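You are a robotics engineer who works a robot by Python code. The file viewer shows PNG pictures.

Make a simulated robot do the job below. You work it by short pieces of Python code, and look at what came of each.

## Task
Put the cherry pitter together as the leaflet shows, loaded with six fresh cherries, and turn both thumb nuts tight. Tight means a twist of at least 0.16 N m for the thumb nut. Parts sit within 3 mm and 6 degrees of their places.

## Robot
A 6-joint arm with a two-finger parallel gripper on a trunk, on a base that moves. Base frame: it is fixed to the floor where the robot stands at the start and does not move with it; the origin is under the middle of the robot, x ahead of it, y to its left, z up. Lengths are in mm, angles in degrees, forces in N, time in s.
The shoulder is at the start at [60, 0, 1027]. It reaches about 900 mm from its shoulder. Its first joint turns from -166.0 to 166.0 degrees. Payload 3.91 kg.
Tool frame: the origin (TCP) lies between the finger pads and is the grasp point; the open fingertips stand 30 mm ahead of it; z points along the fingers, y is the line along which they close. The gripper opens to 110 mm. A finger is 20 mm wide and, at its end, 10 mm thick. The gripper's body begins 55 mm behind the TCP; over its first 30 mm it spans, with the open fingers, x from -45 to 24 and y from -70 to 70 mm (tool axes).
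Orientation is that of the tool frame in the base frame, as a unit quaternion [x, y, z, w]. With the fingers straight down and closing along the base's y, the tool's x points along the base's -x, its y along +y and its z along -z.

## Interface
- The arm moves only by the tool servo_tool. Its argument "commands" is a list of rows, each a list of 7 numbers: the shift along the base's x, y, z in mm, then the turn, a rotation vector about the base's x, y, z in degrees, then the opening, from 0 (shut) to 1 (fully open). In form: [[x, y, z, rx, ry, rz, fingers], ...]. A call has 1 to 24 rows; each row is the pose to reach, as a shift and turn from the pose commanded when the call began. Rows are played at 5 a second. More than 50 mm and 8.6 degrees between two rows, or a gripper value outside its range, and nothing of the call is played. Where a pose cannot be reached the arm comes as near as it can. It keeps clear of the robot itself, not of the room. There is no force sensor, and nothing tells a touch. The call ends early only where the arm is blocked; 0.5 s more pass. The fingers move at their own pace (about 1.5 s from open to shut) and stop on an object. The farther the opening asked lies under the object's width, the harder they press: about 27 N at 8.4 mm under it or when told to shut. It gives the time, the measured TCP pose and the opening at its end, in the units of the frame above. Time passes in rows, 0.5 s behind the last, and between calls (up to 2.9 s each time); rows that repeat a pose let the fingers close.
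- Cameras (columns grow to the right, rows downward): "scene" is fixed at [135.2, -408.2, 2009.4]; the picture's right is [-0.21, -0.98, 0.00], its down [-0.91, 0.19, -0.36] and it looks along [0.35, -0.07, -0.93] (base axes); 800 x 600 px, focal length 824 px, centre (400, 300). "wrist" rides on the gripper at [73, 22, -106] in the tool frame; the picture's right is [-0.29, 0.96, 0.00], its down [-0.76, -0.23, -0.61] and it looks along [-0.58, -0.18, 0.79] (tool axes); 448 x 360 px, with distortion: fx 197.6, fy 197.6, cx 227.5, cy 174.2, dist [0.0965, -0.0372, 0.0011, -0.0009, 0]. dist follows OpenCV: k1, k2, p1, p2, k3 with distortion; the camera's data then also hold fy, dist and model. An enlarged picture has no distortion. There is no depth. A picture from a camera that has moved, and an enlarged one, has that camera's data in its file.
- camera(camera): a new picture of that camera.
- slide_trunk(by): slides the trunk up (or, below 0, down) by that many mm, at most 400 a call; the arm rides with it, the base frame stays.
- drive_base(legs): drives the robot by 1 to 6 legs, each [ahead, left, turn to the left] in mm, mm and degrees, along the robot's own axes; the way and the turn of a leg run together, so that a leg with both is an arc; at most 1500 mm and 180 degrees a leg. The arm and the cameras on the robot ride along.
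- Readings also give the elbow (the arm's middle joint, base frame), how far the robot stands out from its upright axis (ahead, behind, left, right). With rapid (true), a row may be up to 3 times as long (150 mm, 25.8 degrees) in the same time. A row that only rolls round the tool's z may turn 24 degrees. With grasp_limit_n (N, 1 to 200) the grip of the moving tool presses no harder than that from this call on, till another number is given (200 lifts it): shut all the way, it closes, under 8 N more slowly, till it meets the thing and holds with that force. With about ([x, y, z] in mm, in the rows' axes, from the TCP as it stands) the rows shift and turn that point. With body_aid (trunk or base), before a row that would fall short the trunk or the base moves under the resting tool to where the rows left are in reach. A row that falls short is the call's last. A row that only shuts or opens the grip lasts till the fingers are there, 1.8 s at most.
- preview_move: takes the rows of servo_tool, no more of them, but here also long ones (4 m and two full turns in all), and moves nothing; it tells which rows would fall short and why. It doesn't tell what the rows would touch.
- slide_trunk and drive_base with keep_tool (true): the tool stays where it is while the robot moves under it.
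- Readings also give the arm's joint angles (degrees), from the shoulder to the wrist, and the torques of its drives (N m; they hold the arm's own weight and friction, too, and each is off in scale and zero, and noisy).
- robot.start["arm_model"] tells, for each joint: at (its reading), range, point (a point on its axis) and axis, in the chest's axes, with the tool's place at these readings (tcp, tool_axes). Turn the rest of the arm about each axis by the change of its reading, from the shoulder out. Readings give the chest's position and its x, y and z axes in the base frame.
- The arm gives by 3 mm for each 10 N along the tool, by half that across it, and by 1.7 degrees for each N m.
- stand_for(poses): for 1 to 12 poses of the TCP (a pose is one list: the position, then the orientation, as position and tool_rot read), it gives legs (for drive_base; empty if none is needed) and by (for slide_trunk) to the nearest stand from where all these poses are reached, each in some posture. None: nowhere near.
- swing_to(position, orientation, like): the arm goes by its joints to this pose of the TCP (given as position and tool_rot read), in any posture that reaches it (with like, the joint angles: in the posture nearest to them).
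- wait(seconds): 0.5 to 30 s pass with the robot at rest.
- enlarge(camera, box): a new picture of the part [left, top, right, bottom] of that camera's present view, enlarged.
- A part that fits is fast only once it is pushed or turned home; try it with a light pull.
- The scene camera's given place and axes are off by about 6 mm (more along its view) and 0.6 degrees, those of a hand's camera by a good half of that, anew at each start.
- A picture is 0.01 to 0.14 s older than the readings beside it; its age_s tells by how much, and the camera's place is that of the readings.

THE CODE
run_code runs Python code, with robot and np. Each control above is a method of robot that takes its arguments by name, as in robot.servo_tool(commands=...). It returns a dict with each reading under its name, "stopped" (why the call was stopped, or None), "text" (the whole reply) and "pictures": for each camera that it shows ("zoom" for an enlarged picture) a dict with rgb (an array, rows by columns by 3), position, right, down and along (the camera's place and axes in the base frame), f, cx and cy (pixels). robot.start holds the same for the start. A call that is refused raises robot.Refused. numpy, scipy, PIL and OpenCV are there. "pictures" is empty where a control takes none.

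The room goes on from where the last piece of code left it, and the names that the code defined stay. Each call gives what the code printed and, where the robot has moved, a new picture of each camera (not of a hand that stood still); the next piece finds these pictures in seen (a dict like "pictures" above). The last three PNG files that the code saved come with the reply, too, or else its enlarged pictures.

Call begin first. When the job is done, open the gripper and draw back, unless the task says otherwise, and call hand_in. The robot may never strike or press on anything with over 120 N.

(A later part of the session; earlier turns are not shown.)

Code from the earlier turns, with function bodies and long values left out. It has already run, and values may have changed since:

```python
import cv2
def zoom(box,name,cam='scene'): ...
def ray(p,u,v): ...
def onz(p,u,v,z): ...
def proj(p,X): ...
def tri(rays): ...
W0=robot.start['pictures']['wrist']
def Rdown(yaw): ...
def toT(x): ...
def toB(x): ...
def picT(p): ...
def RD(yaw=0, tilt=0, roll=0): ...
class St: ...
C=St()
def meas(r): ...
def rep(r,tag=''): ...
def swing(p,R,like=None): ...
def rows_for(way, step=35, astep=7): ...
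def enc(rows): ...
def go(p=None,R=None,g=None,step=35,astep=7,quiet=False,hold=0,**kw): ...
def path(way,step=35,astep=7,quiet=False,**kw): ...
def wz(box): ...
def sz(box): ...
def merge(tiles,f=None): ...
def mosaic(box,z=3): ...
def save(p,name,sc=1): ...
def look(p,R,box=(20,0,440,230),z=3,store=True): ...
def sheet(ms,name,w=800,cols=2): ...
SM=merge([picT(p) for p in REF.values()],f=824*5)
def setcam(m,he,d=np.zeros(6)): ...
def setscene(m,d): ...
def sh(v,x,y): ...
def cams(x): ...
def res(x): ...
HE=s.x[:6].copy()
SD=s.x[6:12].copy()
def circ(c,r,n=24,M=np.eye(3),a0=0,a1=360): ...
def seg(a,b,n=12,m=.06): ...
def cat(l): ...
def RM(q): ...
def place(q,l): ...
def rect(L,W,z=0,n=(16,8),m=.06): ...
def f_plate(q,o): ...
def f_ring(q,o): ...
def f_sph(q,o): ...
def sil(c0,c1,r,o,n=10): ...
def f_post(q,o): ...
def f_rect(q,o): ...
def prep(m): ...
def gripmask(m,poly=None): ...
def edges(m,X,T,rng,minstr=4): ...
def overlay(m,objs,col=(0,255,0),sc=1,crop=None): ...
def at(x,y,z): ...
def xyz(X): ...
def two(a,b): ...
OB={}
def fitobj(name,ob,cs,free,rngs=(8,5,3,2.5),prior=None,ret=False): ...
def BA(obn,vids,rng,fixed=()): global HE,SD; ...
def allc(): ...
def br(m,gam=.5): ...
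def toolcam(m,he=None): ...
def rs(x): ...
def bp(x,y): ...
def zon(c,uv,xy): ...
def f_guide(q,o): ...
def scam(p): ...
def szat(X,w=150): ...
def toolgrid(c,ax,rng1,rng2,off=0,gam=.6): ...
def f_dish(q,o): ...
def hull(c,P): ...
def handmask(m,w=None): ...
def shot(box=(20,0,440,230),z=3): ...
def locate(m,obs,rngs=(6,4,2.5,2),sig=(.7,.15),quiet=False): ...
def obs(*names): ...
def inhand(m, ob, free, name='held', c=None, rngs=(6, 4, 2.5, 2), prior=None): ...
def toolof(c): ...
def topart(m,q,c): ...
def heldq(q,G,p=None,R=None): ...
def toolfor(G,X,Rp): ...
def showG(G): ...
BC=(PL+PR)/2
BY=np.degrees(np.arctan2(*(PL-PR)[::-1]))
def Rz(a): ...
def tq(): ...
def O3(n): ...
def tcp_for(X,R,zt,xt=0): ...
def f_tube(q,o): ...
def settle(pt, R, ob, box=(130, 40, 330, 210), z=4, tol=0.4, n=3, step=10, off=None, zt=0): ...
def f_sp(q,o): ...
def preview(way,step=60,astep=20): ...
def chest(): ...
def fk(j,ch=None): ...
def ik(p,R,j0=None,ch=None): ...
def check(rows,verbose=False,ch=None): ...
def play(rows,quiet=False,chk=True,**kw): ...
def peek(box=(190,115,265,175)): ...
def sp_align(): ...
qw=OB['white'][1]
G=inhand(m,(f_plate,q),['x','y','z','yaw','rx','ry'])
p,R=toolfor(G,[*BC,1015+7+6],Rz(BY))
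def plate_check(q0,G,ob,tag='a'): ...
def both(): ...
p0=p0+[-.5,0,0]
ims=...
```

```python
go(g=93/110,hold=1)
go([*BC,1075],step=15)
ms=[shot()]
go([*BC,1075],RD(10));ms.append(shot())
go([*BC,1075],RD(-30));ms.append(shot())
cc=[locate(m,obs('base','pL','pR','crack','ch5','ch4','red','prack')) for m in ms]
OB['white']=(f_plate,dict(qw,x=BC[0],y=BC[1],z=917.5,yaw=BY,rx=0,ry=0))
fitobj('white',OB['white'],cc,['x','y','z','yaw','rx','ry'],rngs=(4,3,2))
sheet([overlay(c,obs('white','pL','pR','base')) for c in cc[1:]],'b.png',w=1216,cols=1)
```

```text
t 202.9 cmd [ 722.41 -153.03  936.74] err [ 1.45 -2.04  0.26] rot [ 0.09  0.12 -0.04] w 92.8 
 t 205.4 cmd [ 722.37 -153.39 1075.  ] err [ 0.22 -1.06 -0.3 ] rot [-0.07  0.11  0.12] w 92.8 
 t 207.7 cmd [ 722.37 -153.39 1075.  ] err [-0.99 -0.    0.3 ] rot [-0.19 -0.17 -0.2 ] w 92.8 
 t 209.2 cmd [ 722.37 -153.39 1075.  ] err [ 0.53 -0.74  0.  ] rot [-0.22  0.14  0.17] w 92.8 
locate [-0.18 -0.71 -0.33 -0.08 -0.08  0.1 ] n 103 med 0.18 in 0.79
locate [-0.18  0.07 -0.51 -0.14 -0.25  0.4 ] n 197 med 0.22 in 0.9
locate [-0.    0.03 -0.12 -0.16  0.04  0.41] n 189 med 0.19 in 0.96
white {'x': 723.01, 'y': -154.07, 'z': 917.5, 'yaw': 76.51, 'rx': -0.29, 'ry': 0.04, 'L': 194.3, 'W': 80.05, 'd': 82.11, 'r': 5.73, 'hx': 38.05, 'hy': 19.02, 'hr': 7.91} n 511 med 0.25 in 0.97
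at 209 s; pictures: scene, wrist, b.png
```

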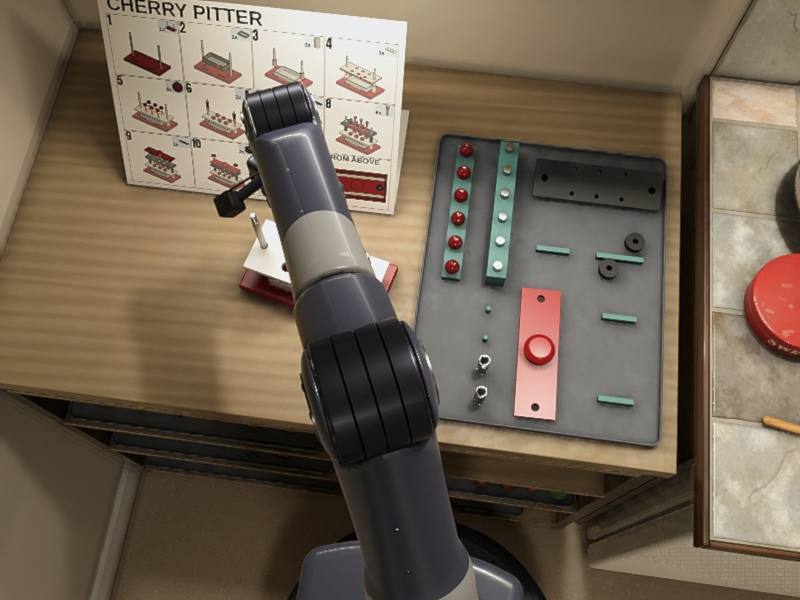

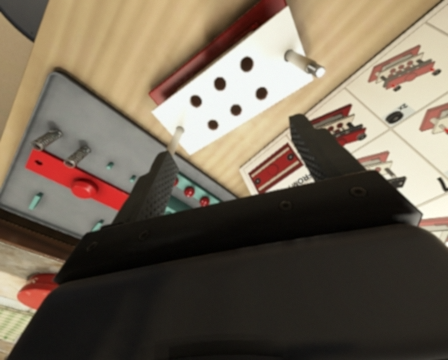

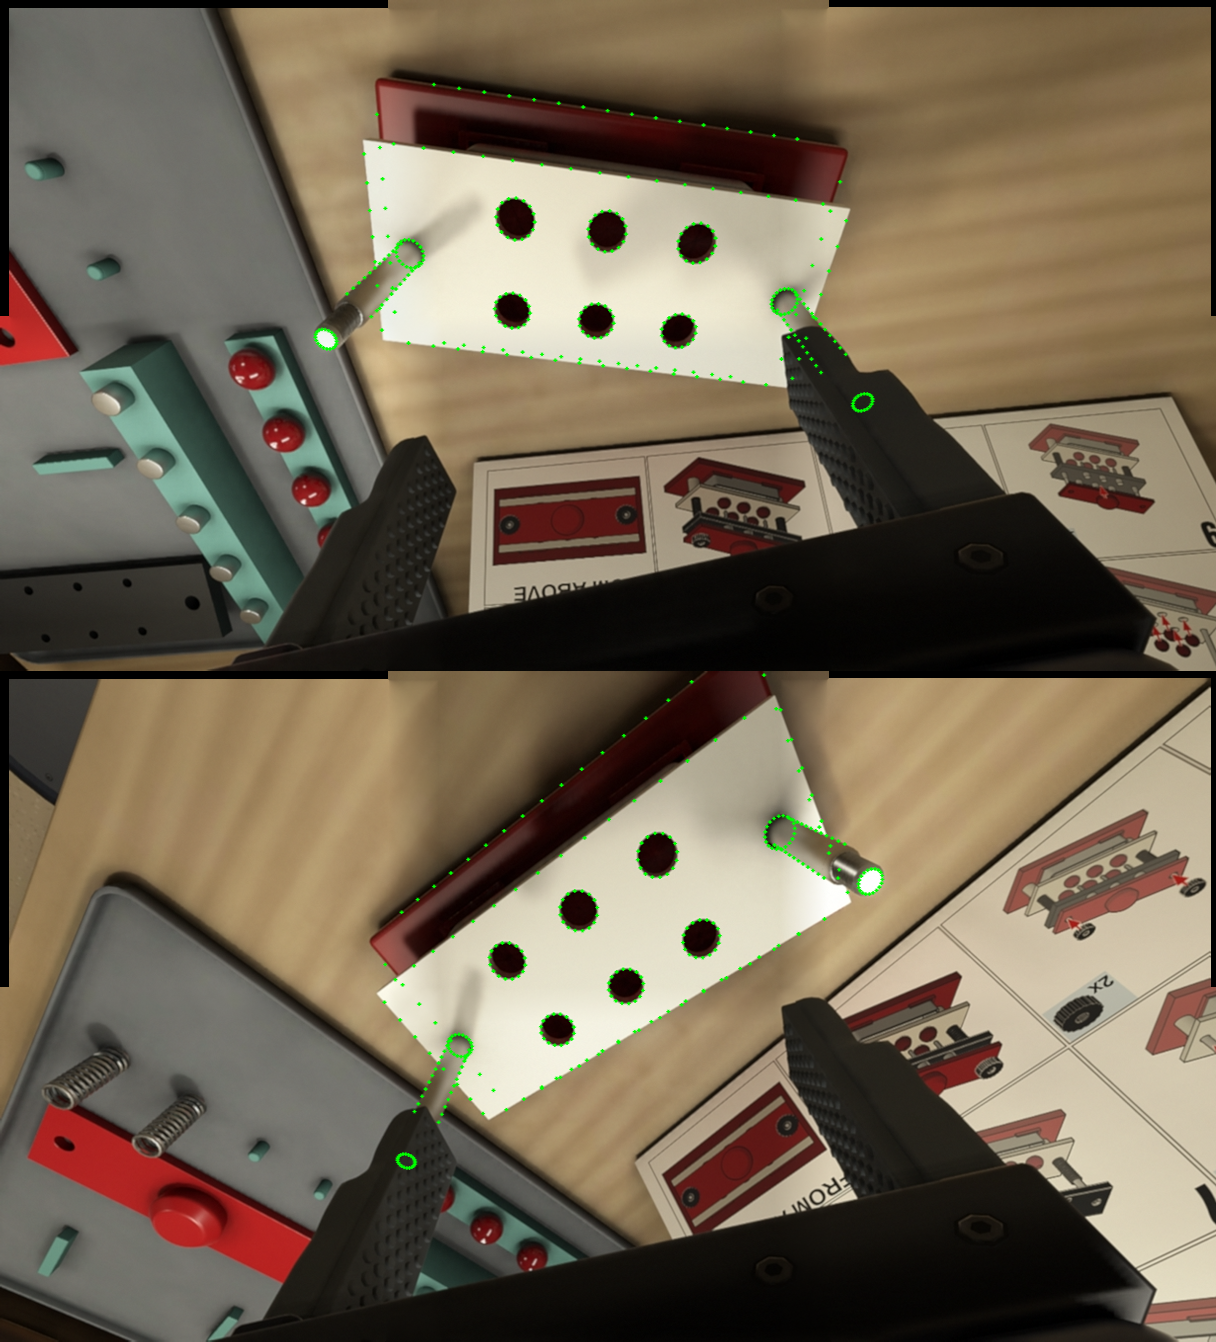

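```python
YC=.25
def hole(n,i,j):
    q=OB[n][1];return O3(n)+RM(q)@np.array([i*q['hx'],j*q['hy'],0])
CHleft=['ch0','ch1','ch2','ch3','ch4','ch5']
def rackenv(): return obs('prack','crack',*CHleft,*[p for p in PINleft])
PINleft=['pin%d'%i for i in range(6)]
def pick_cherry(n,tilt=0,dz=5.5):
    Rg=RD(0,tilt);X=O3(n);p=X-Rg.apply([0,YC,30-dz])
    path([([C.p[0],C.p[1],max(C.p[2],1075)],None,33/110),([min(p[0],800),-349,1060],Rg,None),(p+[0,0,30],Rg,None)],quiet=True)
    m=shot((90,0,380,210),3);c=locate(m,rackenv())
    ims=[wz((190,85,265,145))['rgb']]
    m,c=settle(p,Rg,rackenv(),box=(90,0,380,210),z=3,off=m['dv'][:3],zt=25,n=3,tol=.5,step=8)
    go(g=0,grasp_limit_n=4,hold=2)
    ims.append(peek())
    go(C.p+[0,0,15],step=4);CHleft.remove(n)
    m=shot((190,110,265,170),6);m['bad'][:]=False;tc=toolcam(m)
    q=dict(x=0,y=YC,z=30-dz,r=11.15)
    fitobj('cherry in hand',(f_sph,q),[tc],['x'],rngs=(10,5,3))
    ims.append(overlay(tc,[(f_sph,q)]))
    return q,ims
q,ims=pick_cherry('ch5');sheet(ims,'a.png',w=448,cols=3)
```

```text
locate [-0.01 -0.8  -0.09 -0.02 -0.03 -0.16] n 109 med 0.35 in 0.86
settle 0 err [ 0.55 -0.25  0.05] rot [ 0.05 -0.08 -0.16] reading [-0.05  1.02  0.6 ]
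settle 1 err [ 0.26 -0.15 -0.06] rot [ 0.06 -0.08 -0.16] reading [-0.05  1.02  0.9 ]
 t 216.5 cmd [ 758.76 -347.29  907.54] err [0.14 0.37 0.66] rot [-0.32 -0.17 -0.14] w 21.7 
 t 217.8 cmd [ 758.76 -347.29  922.54] err [-0.42 -0.14  1.06] rot [-0.32 -0.17 -0.14] w 21.7 
cherry in hand {'x': -0.13, 'y': 0.25, 'z': 24.5, 'r': 11.15} n 26 med 0.83 in 0.62
at 218 s; pictures: scene, wrist, a.png
```

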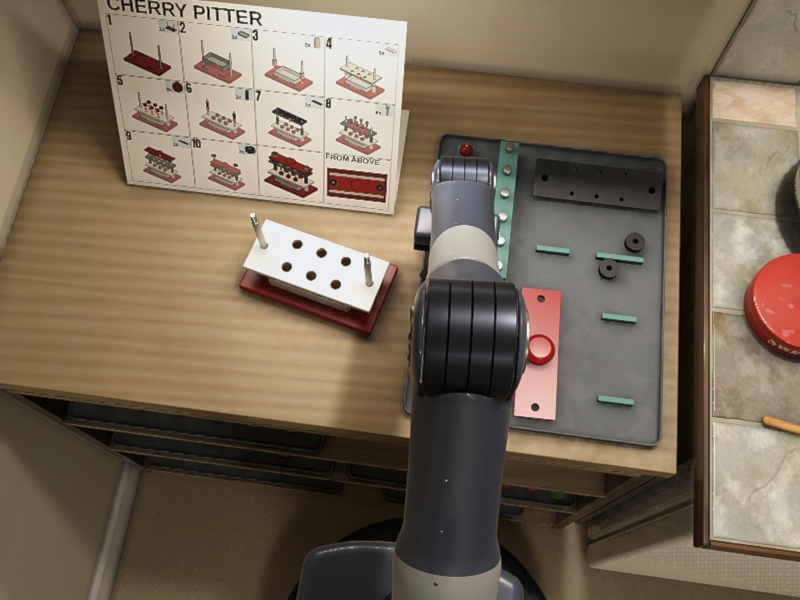

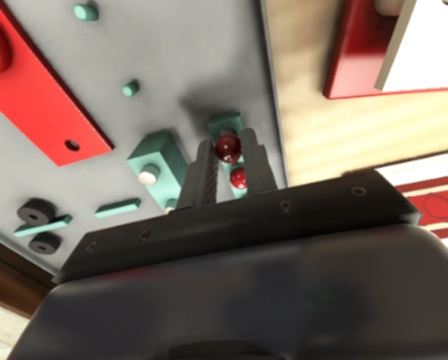

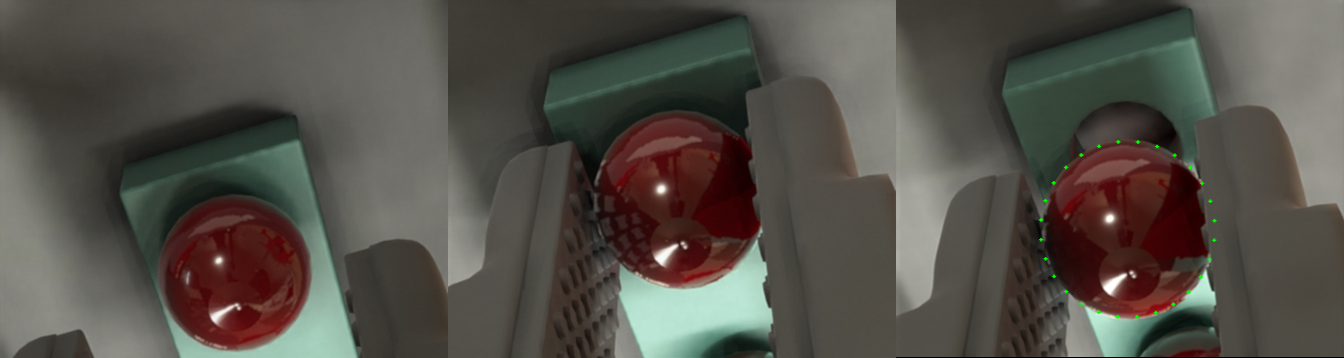

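```python
ZCH=925.5;placed=[]
def place_cherry(q,i,j,tilt=0):
    R=RD(BY,tilt);X=hole('white',i,j);X[2]=ZCH;p=X-R.apply([q['x'],q['y'],q['z']])
    path([(C.p+[0,0,60],None,None),([min(C.p[0],780),-345,1075],None,None),([p[0],p[1],1075],R,None)],quiet=True,step=30)
    go(p+[0,0,10],step=20,quiet=True)
    env=obs('white','pR','pL',*placed)
    m=shot((90,0,380,210),3);c=locate(m,env)
    m,c=settle(p+[0,0,.4],R,env,box=(90,0,380,210),z=3,off=m['dv'][:3],zt=25,n=4,tol=.35,step=3)
    ims=[peek()]
    go(g=28/110,hold=2);ims.append(peek())
    go(C.p+[0,0,25],step=6,quiet=True)
    m=shot((90,0,380,210),4);c=locate(m,env);n='c%d%d'%(i+1,j+1)
    OB[n]=(f_sph,dict(xyz(X),r=11.15));fitobj(n,OB[n],[c],['x','y'],rngs=(6,3));print('off',O3(n)-X);placed.append(n)
    ims.append(wz((190,85,265,145))['rgb'])
    go([C.p[0],C.p[1],1075],step=25,quiet=True)
    return ims
ims=place_cherry(q,1,-1);sheet(ims,'a.png',w=448,cols=3)
```

```text
locate [ 1.8  -0.72 -0.69 -0.06 -0.13 -0.01] n 103 med 0.24 in 1.0
settle 0 err [-1.52  0.73  0.82] rot [ 0.   -0.   -0.08] reading [ 0.44 -0.41  4.7 ]
settle 1 err [ 0.   -0.02  0.19] rot [ 0.02 -0.01 -0.24] reading [-0.61 -0.14  0.8 ]
 t 225.7 cmd [ 750.32 -121.7   950.26] err [ 0.74 -0.18 -0.16] rot [-0.01  0.16 -0.11] w 28.5 
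locate [ 0.41  0.7  -0.24  0.02 -0.05 -0.15] n 101 med 0.29 in 0.95
c20 {'x': 750.2, 'y': -121.35, 'z': 925.5, 'r': 11.15} n 30 med 0.48 in 0.8
off [-0.18  0.16  0.  ]
at 228 s; pictures: scene, wrist, a.png
```

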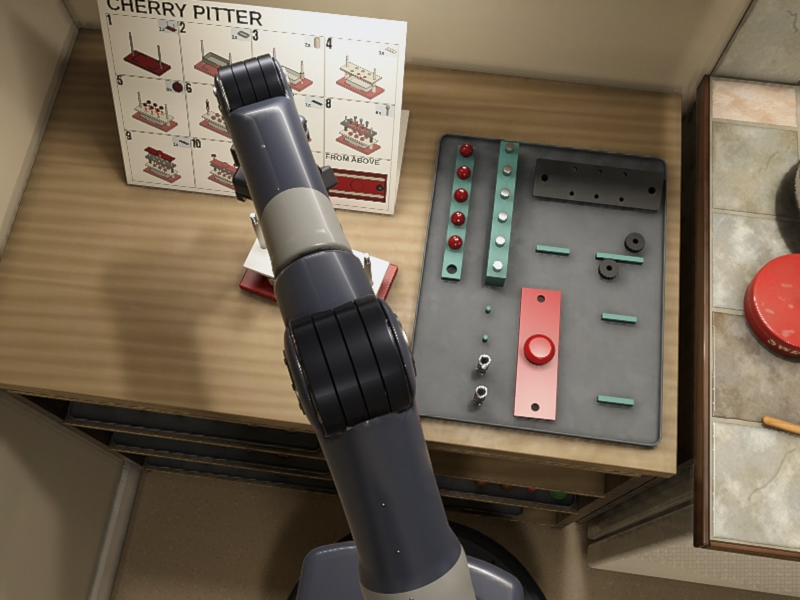

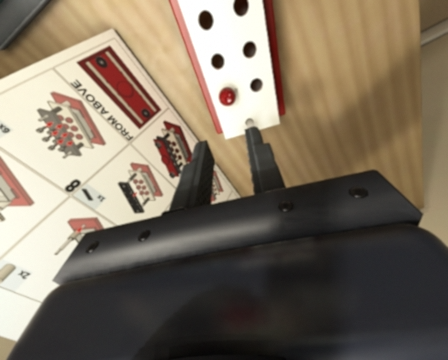

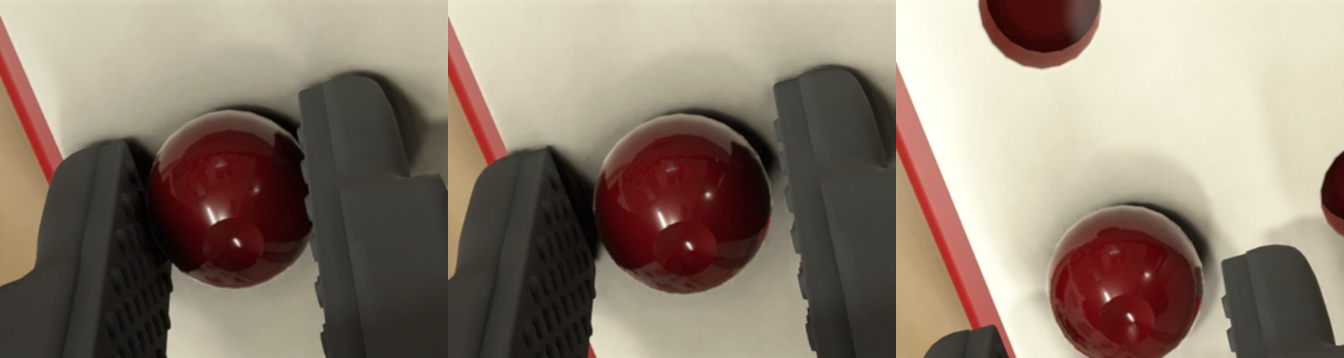

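```python
def place_cherry(q,i,j,tilt=0):
    R=RD(BY,tilt);X=hole('white',i,j);X[2]=ZCH;p=X-R.apply([q['x'],q['y'],q['z']])
    path([(C.p+[0,0,60],None,None),([min(C.p[0],780),-345,1075],None,None),([p[0],p[1],1075],R,None)],quiet=True,step=30)
    go(p+[0,0,30],step=20,quiet=True);go(p+[0,0,8],step=6,quiet=True,hold=2)
    env=obs('white','pR','pL',*placed)
    m=shot((90,0,380,210),3);c=locate(m,env)
    m,c=settle(p+[0,0,.3],R,env,box=(90,0,380,210),z=3,off=m['dv'][:3]*.7,zt=25,n=4,tol=.4,step=3)
    ims=[peek()]
    go(g=26.5/110,hold=2);ims.append(peek())
    go(C.p+[0,0,25],step=5,quiet=True)
    m=shot((90,0,380,210),4);c=locate(m,env);n='c%d%d'%(i+1,j+1)
    OB[n]=(f_sph,dict(xyz(X),r=11.15));fitobj(n,OB[n],[c],['x','y'],rngs=(6,3));print('off',O3(n)-X);placed.append(n)
    ims.append(wz((170,80,290,176))['rgb'])
    go([C.p[0],C.p[1],1075],step=25,quiet=True)
    return ims
q,ims=pick_cherry('ch4')
assert 19<C.w<23
ims+=place_cherry(q,1,1);sheet(ims,'a.png',w=448,cols=3)
```

```text
locate [ 1.48 -2.24  0.31 -0.16 -0.07 -0.08] n 131 med 0.46 in 0.85
settle 0 err [-0.52  1.73 -0.77] rot [ 0.   -0.06 -0.1 ] reading [-1.26  1.81 -1.82]
settle 1 err [-0.41  0.69 -0.09] rot [ 0.01 -0.05 -0.1 ] reading [-0.79 -0.14 -0.32]
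settle 2 err [-0.23 -0.03  0.05] rot [ 0.   -0.05 -0.1 ] reading [ 0.23 -0.95  0.18]
 t 236.1 cmd [ 798.82 -348.71  907.97] err [ 0.91 -0.83  0.03] rot [-0.06  0.34 -0.14] w 21.4 
 t 237.2 cmd [ 798.82 -348.71  922.97] err [-0.56  0.04  1.43] rot [-0.06  0.34 -0.14] w 21.4 
cherry in hand {'x': 0.1, 'y': 0.25, 'z': 24.5, 'r': 11.15} n 26 med 1.06 in 0.46
locate [ 0.18  0.14 -0.66  0.04 -0.01  0.07] n 119 med 0.38 in 0.92
settle 0 err [0.91 0.22 0.72] rot [ 0.   -0.03  0.06] reading [0.52 0.54 6.4 ]
settle 1 err [-0.39  0.37 -0.05] rot [ 0.02 -0.03 -0.02] reading [0.58 0.67 6.2 ]
settle 2 err [-0.34  0.32 -0.1 ] rot [ 0.03 -0.02 -0.02] reading [0.58 0.67 6.3 ]
settle 3 err [-0.3  -0.23  0.26] rot [ 0.02 -0.   -0.02] reading [0.61 0.57 6.3 ]
 t 246.8 cmd [ 713.36 -113.62  950.18] err [1.07 1.12 6.62] rot [ 0.52 -0.62  0.25] w 26.6 
locate [ 0.89  0.27 -1.14 -0.07 -0.09  0.24] n 138 med 0.46 in 0.84
c22 {'x': 713.12, 'y': -112.47, 'z': 925.5, 'r': 11.15} n 25 med 0.4 in 0.84
off [-0.28  0.16  0.  ]
at 250 s; pictures: scene, wrist, a.png
```

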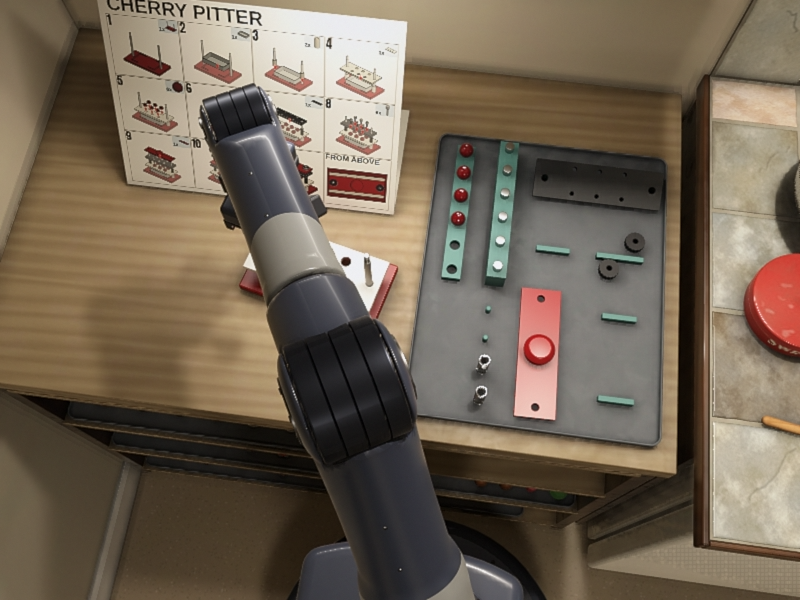

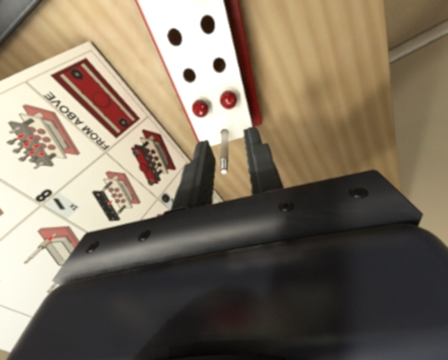

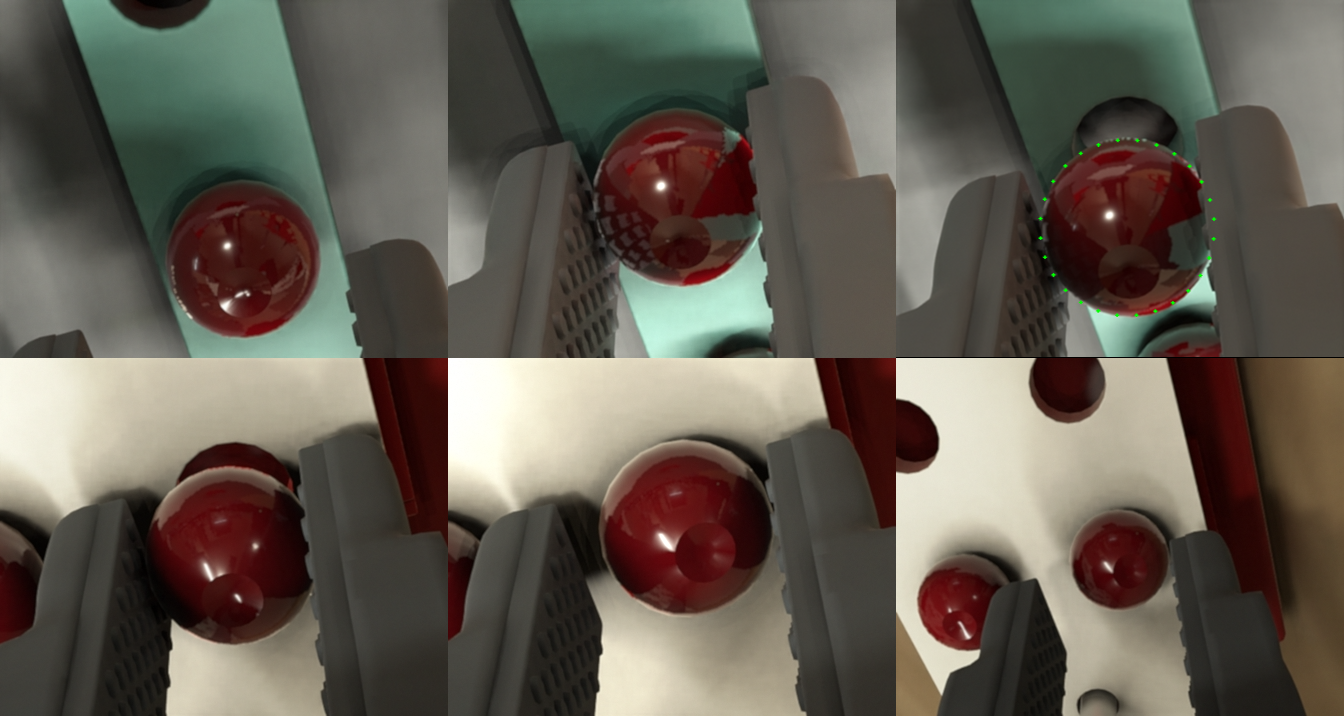

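```python
for l in C.log[-3:]: print(l[0],l[1],l[3]-l[1],l[6])
go([*BC,1075],RD(10),g=80/110);ms=[shot()]
go([*BC,1075],RD(-50));ms.append(shot())
cc=[locate(m,obs('crack','ch3','ch2','red','prack','pin5','pin4','s1','s2')) for m in ms]
for n in('pL','pR'):
    q=dict(OB[n][1]);fitobj(n,(f_post,q),cc,['x','y','z'],rngs=(4,3,2))
q=dict(OB['white'][1]);fitobj('white',(f_plate,q),cc,['x','y','z','yaw','rx','ry'],rngs=(4,3,2))
X=O3('c22')
def wat(X,w=75,m=None):
    c=setcam(dict(W0,cmd=(C.p,C.R)),HE);a=proj(c,X);x0=np.clip(a[0]-w/2,0,448-w);y0=np.clip(a[1]-w*.4,0,360-w*.8)
    t=wz([x0,y0,x0+w,y0+w*.8]);t['cmd']=(C.p.copy(),C.R);return t
go([690,-130,1060],RD(BY-180+20),g=60/110)
m=shot();c=locate(m,obs('white','pL','pR'))
t1=setcam(wat(X,50),HE,m['dv']);t2=setcam(wat(O3('c20'),50),HE,m['dv'])
sheet([br(t1,.7),br(t2,.7)],'a.png',w=896,cols=2);save(overlay(c,obs('white','pL','pR')),'b.png')
```

```text
236.1 [ 798.82 -348.71  907.97] [ 0.91 -0.83  0.03] [0.01, -20.2, 0.9, -5.89, 0.0, 0.0, -0.06]
237.2 [ 798.82 -348.71  922.97] [-0.56  0.04  1.43] [0.42, -19.7, 0.87, -5.71, 0.03, 0.02, -0.13]
246.8 [ 713.36 -113.62  950.18] [1.07 1.12 6.62] [1.08, -13.66, 1.01, -3.08, -0.41, 0.32, -0.03]
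 t 252.0 cmd [ 722.37 -153.39 1075.  ] err [-0.71 -0.22  0.7 ] rot [-0.23  0.41 -0.2 ] w 80.6 
 t 254.2 cmd [ 722.37 -153.39 1075.  ] err [ 0.69 -0.58  0.6 ] rot [-0.08  0.14 -0.18] w 80.6 
locate [-0.23 -0.01  0.02 -0.03  0.17  0.18] n 172 med 0.21 in 0.97
locate [ 0.24  0.49 -0.16  0.05 -0.03  0.07] n 106 med 0.33 in 0.81
pL {'x': 741.58, 'y': -74.4, 'z': 1017.57, 'r': 2.99, 'R': 4.93, 'rx': 0.02, 'ry': -0.33} n 62 med 0.16 in 0.97
pR {'x': 703.37, 'y': -233.1, 'z': 1015.12, 'r': 3.01, 'R': 4.91, 'rx': -0.03, 'ry': -0.15} n 77 med 0.14 in 0.97
white {'x': 723.16, 'y': -154.22, 'z': 918.11, 'yaw': 76.45, 'rx': 0.16, 'ry': 0.07, 'L': 194.3, 'W': 80.05, 'd': 82.11, 'r': 5.73, 'hx': 38.05, 'hy': 19.02, 'hr': 7.91} n 304 med 0.26 in 0.89
 t 255.8 cmd [ 690. -130. 1060.] err [0.75 0.67 0.2 ] rot [-0.1   0.06  0.1 ] w 61.2 
locate [-0.79  1.18  0.32 -0.07 -0.25  0.  ] n 196 med 0.26 in 0.92
at 256 s; pictures: scene, wrist, a.png, b.png
```

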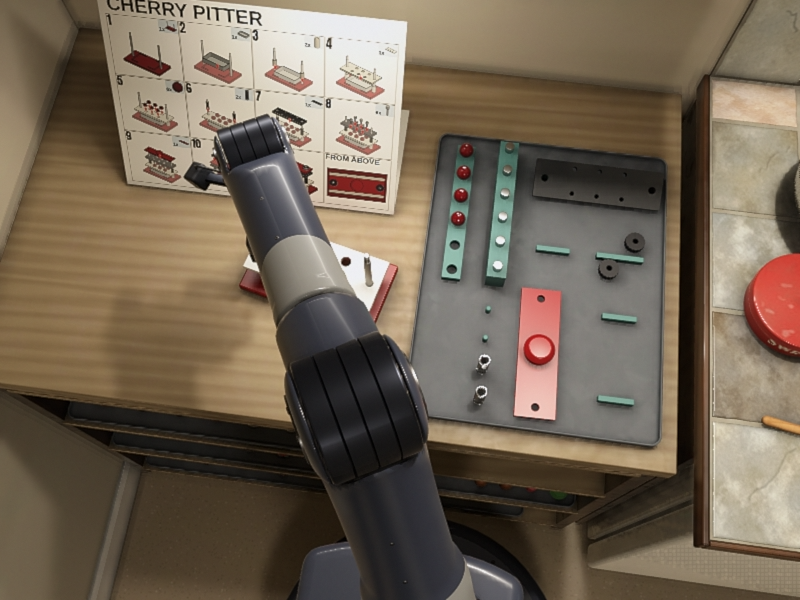

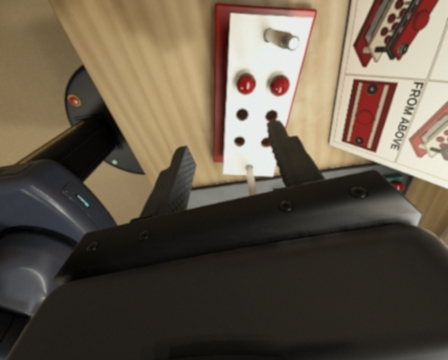

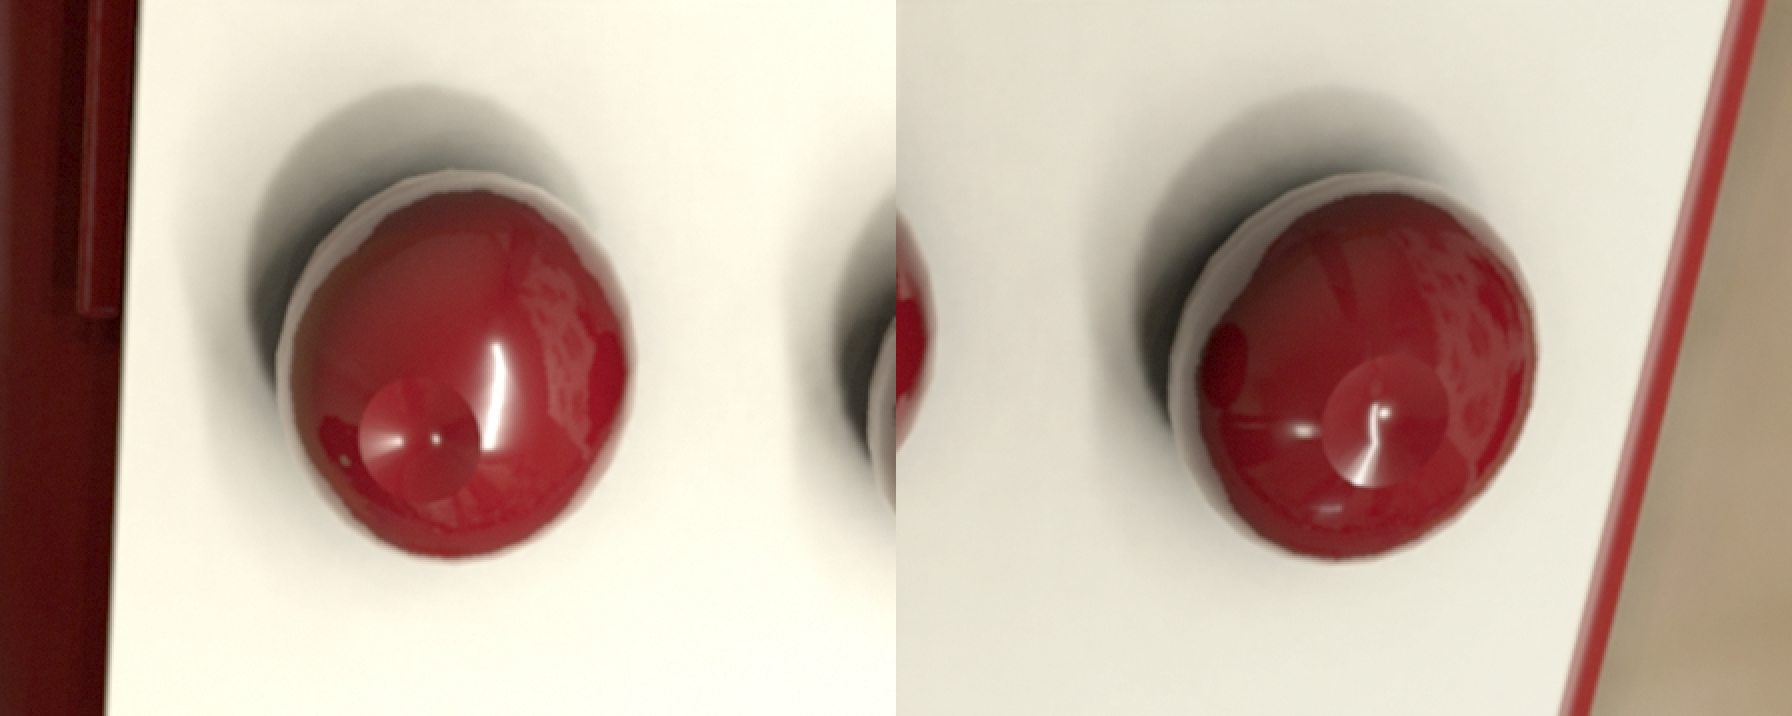

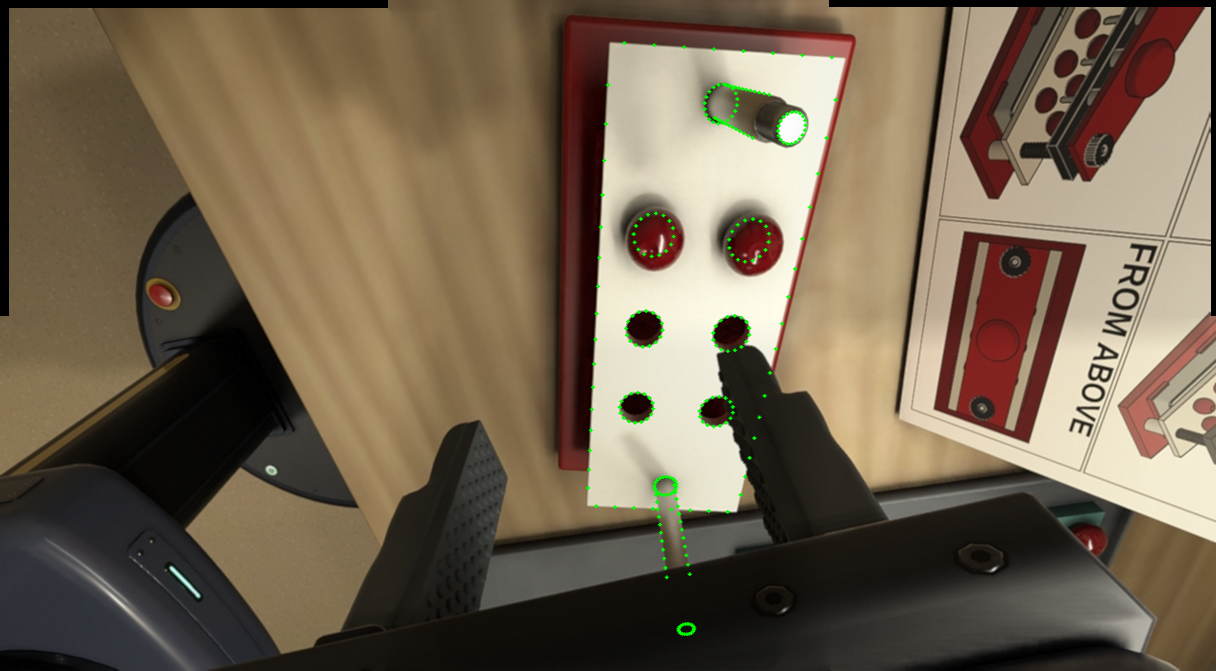

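```python
def f_dim(q,o):
    M=RM(q);return circ(np.array([q['x'],q['y'],q['z']])+M[:,2]*q['D'],q['rd'],24,M)
def cherry_axis(t,n,guess=None,show=None):
    prep(t);q=dict(OB[n][1]);fitobj(None,(f_sph,q),[t],['x','y','r'],rngs=(6,3,2),prior=dict(r=.3));X=np.array([q['x'],q['y'],q['z']])
    d=dict(q,D=10.3,rd=3.7,rx=0,ry=0)
    if guess is not None:
        o,dd=ray(t,*guess);b=(X-o)@dd;s=b-np.sqrt(b*b-((X-o)@(X-o)-10.3**2));a=(o+s*dd-X)/10.3
        d['rx']=-np.degrees(np.arcsin(a[1]));d['ry']=np.degrees(np.arctan2(a[0],a[2]))
    best=None
    # ring search: mean gradient along the rim
    gx=cv2.Sobel(t['g'],cv2.CV_32F,1,0);gy=cv2.Sobel(t['g'],cv2.CV_32F,0,1)
    for rx in d['rx']+np.arange(-12,12.1,1.):
        for ry in d['ry']+np.arange(-12,12.1,1.):
            P,T=f_dim(dict(d,rx=rx,ry=ry),None);uv=proj(t,P).astype(np.float32);tt=proj(t,P+.1*T)-uv;tt/=np.linalg.norm(tt,axis=1,keepdims=True)
            a=cv2.remap(gx,uv[None,:,0],uv[None,:,1],cv2.INTER_LINEAR)[0];b=cv2.remap(gy,uv[None,:,0],uv[None,:,1],cv2.INTER_LINEAR)[0]
            sc=np.minimum(np.linalg.norm(-a*tt[:,1:2]+b*tt[:,0:1],axis=1),25).mean()
            if best is None or sc>best[0]: best=(sc,rx,ry)
    d['rx'],d['ry']=best[1:];ax=RM(d)[:,2]
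    print(n,'centre',X,'r',round(q['r'],2),'axis',ax,'tilt',round(np.degrees(np.arccos(ax[2])),1),'dir',round(np.degrees(np.arctan2(ax[1],ax[0]))),'score',round(best[0],1))
    return ax,overlay(dict(t,rgb=br(t,.7)),[(f_dim,d),(f_sph,q)])
ax22,i1=cherry_axis(t1,'c22',(210,219));ax20,i2=cherry_axis(t2,'c20',(245,210))
sheet([i1,i2],'a.png',w=448)
```

```text
c22 centre [ 713.34 -112.49  925.5 ] r 11.23 axis [-0.3  -0.12  0.95] tilt 18.9 dir -158 score 22.2
c20 centre [ 750.46 -121.41  925.5 ] r 11.31 axis [-0.02 -0.05  1.  ] tilt 2.9 dir -111 score 20.7
at 256 s; pictures: a.png
```

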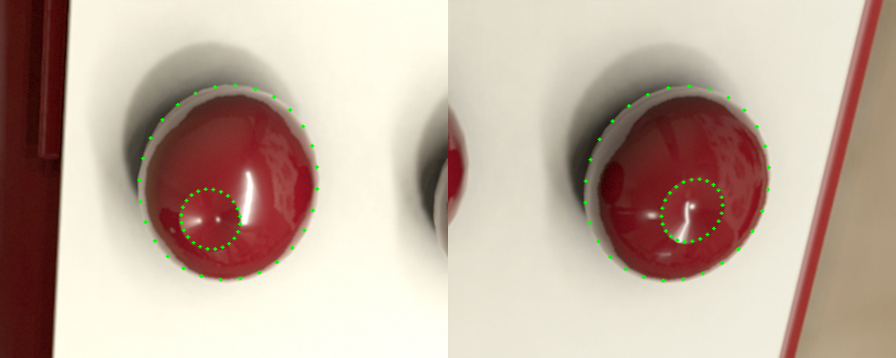

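```python
def settle(pt,R,ob,box=(130,40,330,210),z=4,tol=.4,n=3,step=10,off=None,zt=0):
    off=np.zeros(3) if off is None else np.array(off,float)
    for k in range(n):
        go(pt-off,R,step=step,quiet=True)
        if np.abs(C.mp-C.p).max()>3.3: rep(C.r,'contact?');tq();raise RuntimeError('contact')
        m=shot(box,z);c=locate(m,ob,quiet=True);pa,Ra=toolof(c);e=pa+Ra.apply([0,0,zt])-pt-R.apply([0,0,zt])
        print('settle',k,'err',e,'rot',m['dv'][3:],'reading',C.mp-pt)
        if np.linalg.norm(e[:2])<tol and abs(e[2])<2*tol: break
        if k<n-1: off=off+e*.8
    C.off=off
    return m,c
def grip_cherry(X,Rg,env,dz=5.5,op=33):
    p=X-Rg.apply([0,YC,30-dz])
    go(p+[0,0,40],Rg,g=op/110,step=25,quiet=True);go(p+[0,0,22],step=8,quiet=True,hold=2)
    m=shot((90,0,380,210),3);c=locate(m,env)
    m,c=settle(p,Rg,env,box=(90,0,380,210),z=3,off=m['dv'][:3]*.7,zt=25,n=3,tol=.5,step=5)
    go(g=0,grasp_limit_n=4,hold=2)
    ims=[peek()]
    go(C.p+[0,0,15],step=4,quiet=True)
    m=shot((190,110,265,170),6);m['bad'][:]=False;tc=toolcam(m)
    q=dict(x=0,y=YC,z=30-dz,r=11.15)
    fitobj('cherry in hand',(f_sph,q),[tc],['x'],rngs=(10,5,3))
    ims.append(overlay(tc,[(f_sph,q)]));assert 19<C.w<23
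    return q,ims
def set_cherry(q,X,R,env,n):
    p=X-R.apply([q['x'],q['y'],q['z']])
    go(p+[0,0,30],R,step=20,quiet=True);go(p+[0,0,9],step=6,quiet=True,hold=2)
    m=shot((90,0,380,210),3);c=locate(m,env)
    m,c=settle(p+[0,0,.2],R,env,box=(90,0,380,210),z=3,off=m['dv'][:3]*.7,zt=25,n=4,tol=.4,step=3)
    ims=[peek()]
    go(g=26.5/110,hold=2);ims.append(peek())
    go(C.p+[0,0,25],step=5,quiet=True)
    OB[n]=(f_sph,dict(xyz(X),r=11.15))
    go(C.p+[0,0,40],step=20,quiet=True)
    m=shot((90,0,380,210),3);c=locate(m,env,quiet=True)
    t=setcam(wat(X,60),HE,m['dv']);g0=proj(t,X+[0,0,10.3]) if C.guess is None else proj(t,X+10.3*C.guess)
    ax,im=cherry_axis(t,n,g0);ims.append(im)
    return ax,ims
C.guess=None
placed.remove('c22')
Rg=RD(BY-180);X=O3('c22')
go([X[0],X[1],1075],Rg,g=26.5/110)
q,ims=grip_cherry(X,Rg,obs('white','pL','c20'),op=26.5)
R=RD(BY-180-22);X=O3('ch5')
path([([C.p[0],C.p[1],1075],None,None),([X[0],X[1],1075],R,None)],quiet=True,step=30)
C.guess=Rz(-22).apply(ax22)
ax,i2=set_cherry(q,X,R,rackenv(),'ch5');C.guess=None
sheet(ims+i2,'a.png',w=448,cols=3)
```

```text
t 257.2 cmd [ 713.12 -112.47 1075.  ] err [0.65 0.06 0.  ] rot [-0.16 -0.01 -0.11] w 42.1 
locate [-0.45  0.56 -0.53  0.07 -0.07 -0.07] n 128 med 0.54 in 0.7
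settle 0 err [0.35 0.46 0.64] rot [-0.04 -0.31  0.  ] reading [ 0.08 -0.39  1.8 ]
settle 1 err [ 0.27  0.35 -0.19] rot [-0.03 -0.3   0.  ] reading [0.23 0.4  0.3 ]
 t 263.0 cmd [ 712.91 -113.18  949.86] err [0.23 0.75 0.54] rot [ 0.08  0.08 -0.11] w 21.4 
cherry in hand {'x': -0.33, 'y': 0.25, 'z': 24.5, 'r': 11.15} n 24 med 0.57 in 0.71
locate [-0.75 -0.11 -0.61  0.01 -0.   -0.12] n 68 med 0.28 in 0.81
settle 0 err [0.69 0.11 0.37] rot [ 0.02 -0.04 -0.08] reading [ 0.67  0.18 -0.9 ]
settle 1 err [ 0.4   0.08 -0.28] rot [ 0.02 -0.03 -0.08] reading [-0.21 -0.66 -1.  ]
settle 2 err [-0.02 -0.32 -0.36] rot [ 0.04 -0.01 -0.08] reading [-0.02 -0.59 -0.8 ]
 t 273.3 cmd [ 758.94 -347.76  908.06] err [ 0.16 -0.04 -0.86] rot [-0.14  0.18 -0.18] w 26.1 
ch5 centre [ 759.13 -348.41  883.  ] r 11.11 axis [-0.34 -0.08  0.94] tilt 20.3 dir -167 score 23.3
at 276 s; pictures: scene, wrist, a.png
```

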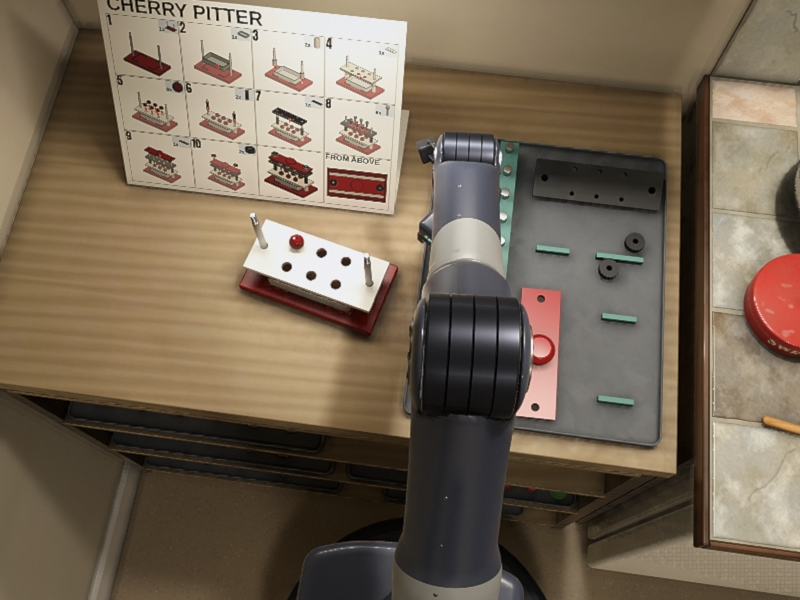

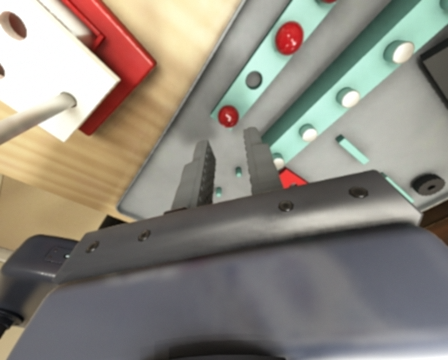

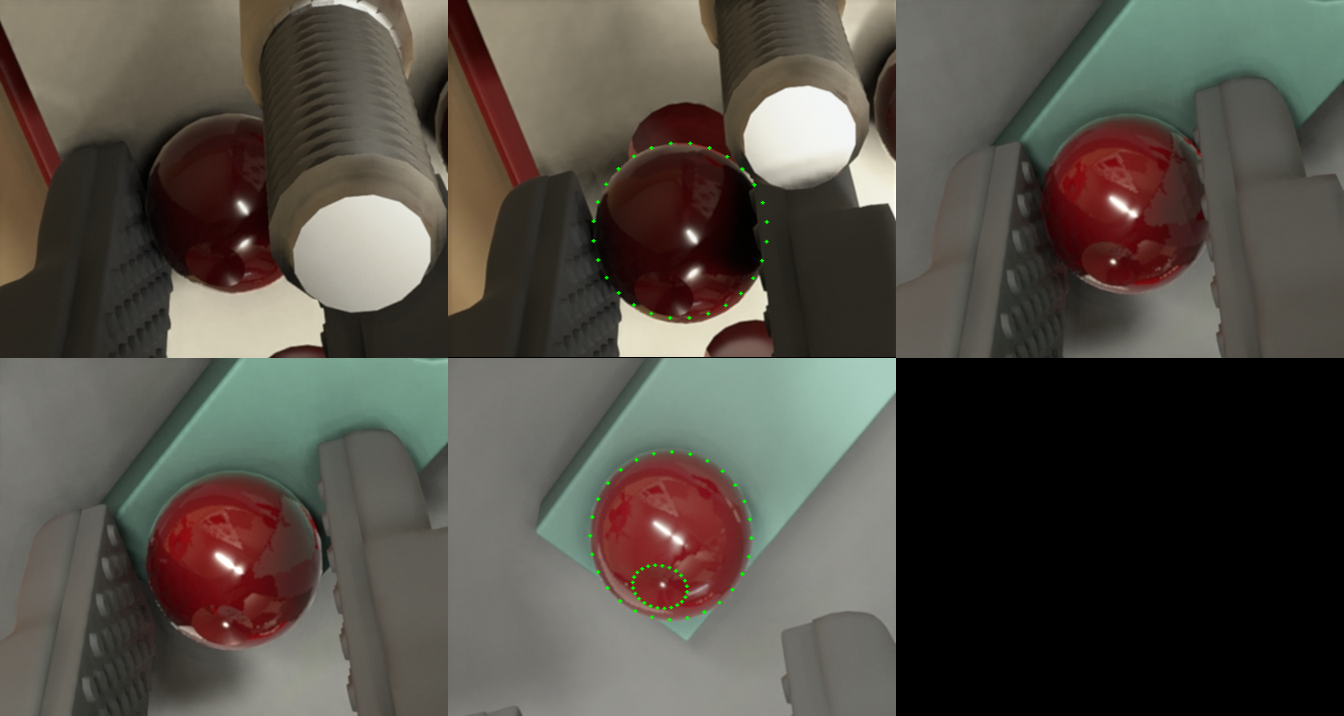

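```python
X=O3('ch5');go([740,-370,1000],RD(-56),g=33/110,quiet=True)
Rg=RD(13,20);go(X-Rg.apply([0,0,25])+[0,0,60],Rg,quiet=True)
m=shot((90,0,380,210),3);c=locate(m,rackenv())
t=setcam(wat(X,60),HE,m['dv']);ax2,im=cherry_axis(t,'ch5',proj(t,X+10.3*ax))
a=(ax+ax2)/2;a/=np.linalg.norm(a)
Rg=RD(np.degrees(np.arctan2(-a[1],-a[0])),np.degrees(np.arccos(a[2])));print(Rg.apply([0,0,-1]),a)
q,ims=grip_cherry(X,Rg,rackenv(),dz=4.7)
X=hole('white',1,1);X[2]=ZCH;R=RD(BY-180)
path([(C.p+[0,0,60],None,None),([760,-345,1075],RD(-30),None),([X[0],X[1],1075],R,None)],quiet=True,step=30)
ax,i2=set_cherry(q,X,R,obs('white','pL','c20'),'c22');placed.append('c22')
go([C.p[0],C.p[1],1075],quiet=True)
sheet([im]+ims+i2,'a.png',w=448,cols=3)
```

```text
locate [-1.07 -1.08 -0.88 -0.02 -0.02 -0.04] n 206 med 0.19 in 0.87
ch5 centre [ 759.27 -347.98  883.  ] r 11.31 axis [-0.29 -0.07  0.96] tilt 17.1 dir -166 score 23.6
[-0.31 -0.07  0.95] [-0.31 -0.07  0.95]
locate [ 0.06  0.06 -0.57  0.01  0.03 -0.04] n 125 med 0.16 in 0.86
settle 0 err [ 1.17 -0.49  0.63] rot [ 0.02 -0.02 -0.07] reading [ 0.25 -0.74  1.23]
settle 1 err [-0.67 -0.41 -0.25] rot [ 0.04 -0.04 -0.08] reading [-1.06 -0.34  0.13]
settle 2 err [-0.57 -0.16 -0.44] rot [ 0.05 -0.02 -0.1 ] reading [-1.18 -0.28 -0.17]
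 t 286.2 cmd [ 751.03 -349.48  907.06] err [-0.9  -1.13  0.04] rot [-0.03 -0.02 -0.04] w 21.8 
cherry in hand {'x': -0.6, 'y': 0.25, 'z': 25.3, 'r': 11.15} n 26 med 0.88 in 0.58
locate [ 0.12  0.71 -0.99  0.01 -0.2   0.1 ] n 118 med 0.37 in 0.88
settle 0 err [ 0.38  0.56 -0.27] rot [-0.03 -0.2   0.15] reading [ 0.16 -0.43  1.9 ]
settle 1 err [-0.34  0.15 -0.53] rot [ 0.   -0.23  0.21] reading [-0.41  0.01  0.6 ]
 t 296.8 cmd [ 712.9  -112.94  951.91] err [-0.08  0.83 -0.31] rot [0.16 0.01 0.15] w 26.8 
c22 centre [ 713.26 -112.45  925.5 ] r 11.2 axis [ 0.01 -0.07  1.  ] tilt 4.1 dir -79 score 23.5
at 300 s; pictures: scene, wrist, a.png
```

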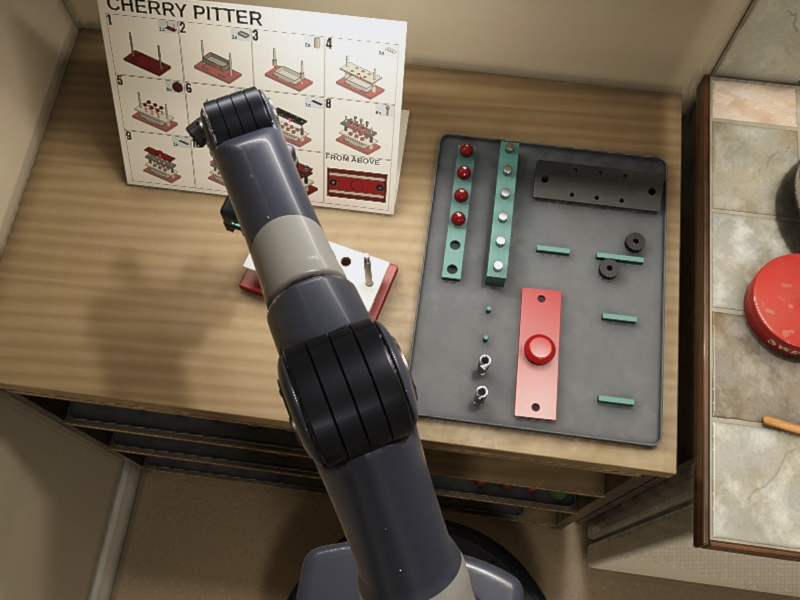

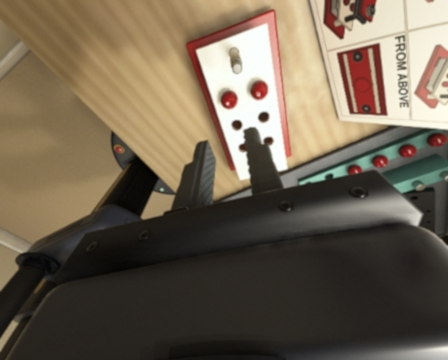

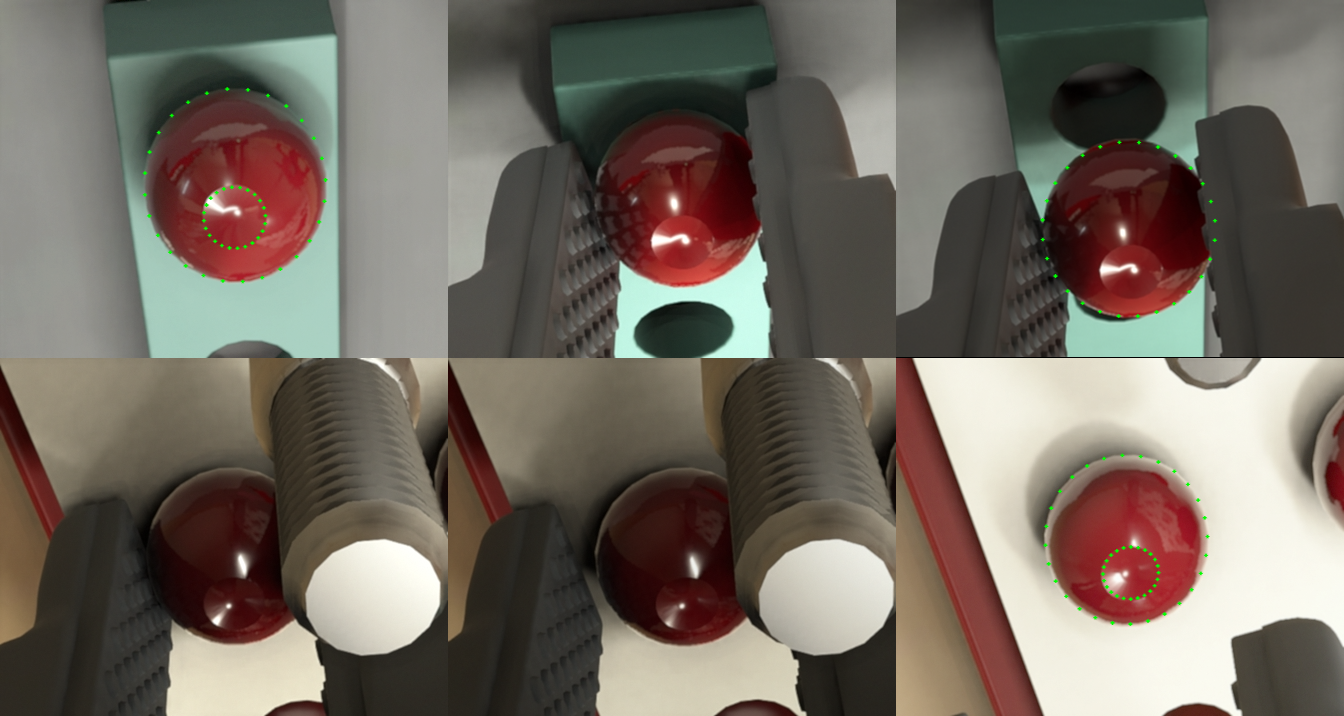

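```python
def scene_mosaic(xs,ys): return setscene(prep(merge([sz([x,y,x+132,y+99]) for y in ys for x in xs],f=824*5)),SD)
s2=scene_mosaic((430,545),(130,215,320))
for n in('prack','crack','red','black','ch0','ch2','pin0','pin5','n1','n2','s1','s2'):
    f,q0=obs(n)[0];out=[]
    for s in(setscene(SM,SD),s2):
        q=dict(q0);fitobj(None,(f,q),[s],['x','y'],rngs=(6,4,2));out.append([q['x'],q['y']])
    print(n,np.diff(out,axis=0)[0])
```

```text
prack [-0.02 -0.41]
crack [-0.07 -0.42]
red [-0.05 -0.61]
black [-2.16 -0.27]
ch0 [-0.05 -0.35]
ch2 [-0.05 -0.41]
pin0 [-0.   -0.24]
pin5 [-0.02 -0.56]
n1 [ 0.48 -0.75]
n2 [ 0.14 -0.44]
s1 [ 0.15 -0.78]
s2 [-0.04 -0.69]
at 300 s; pictures: 833_zoom.png, 834_zoom.png, 835_zoom.png
```

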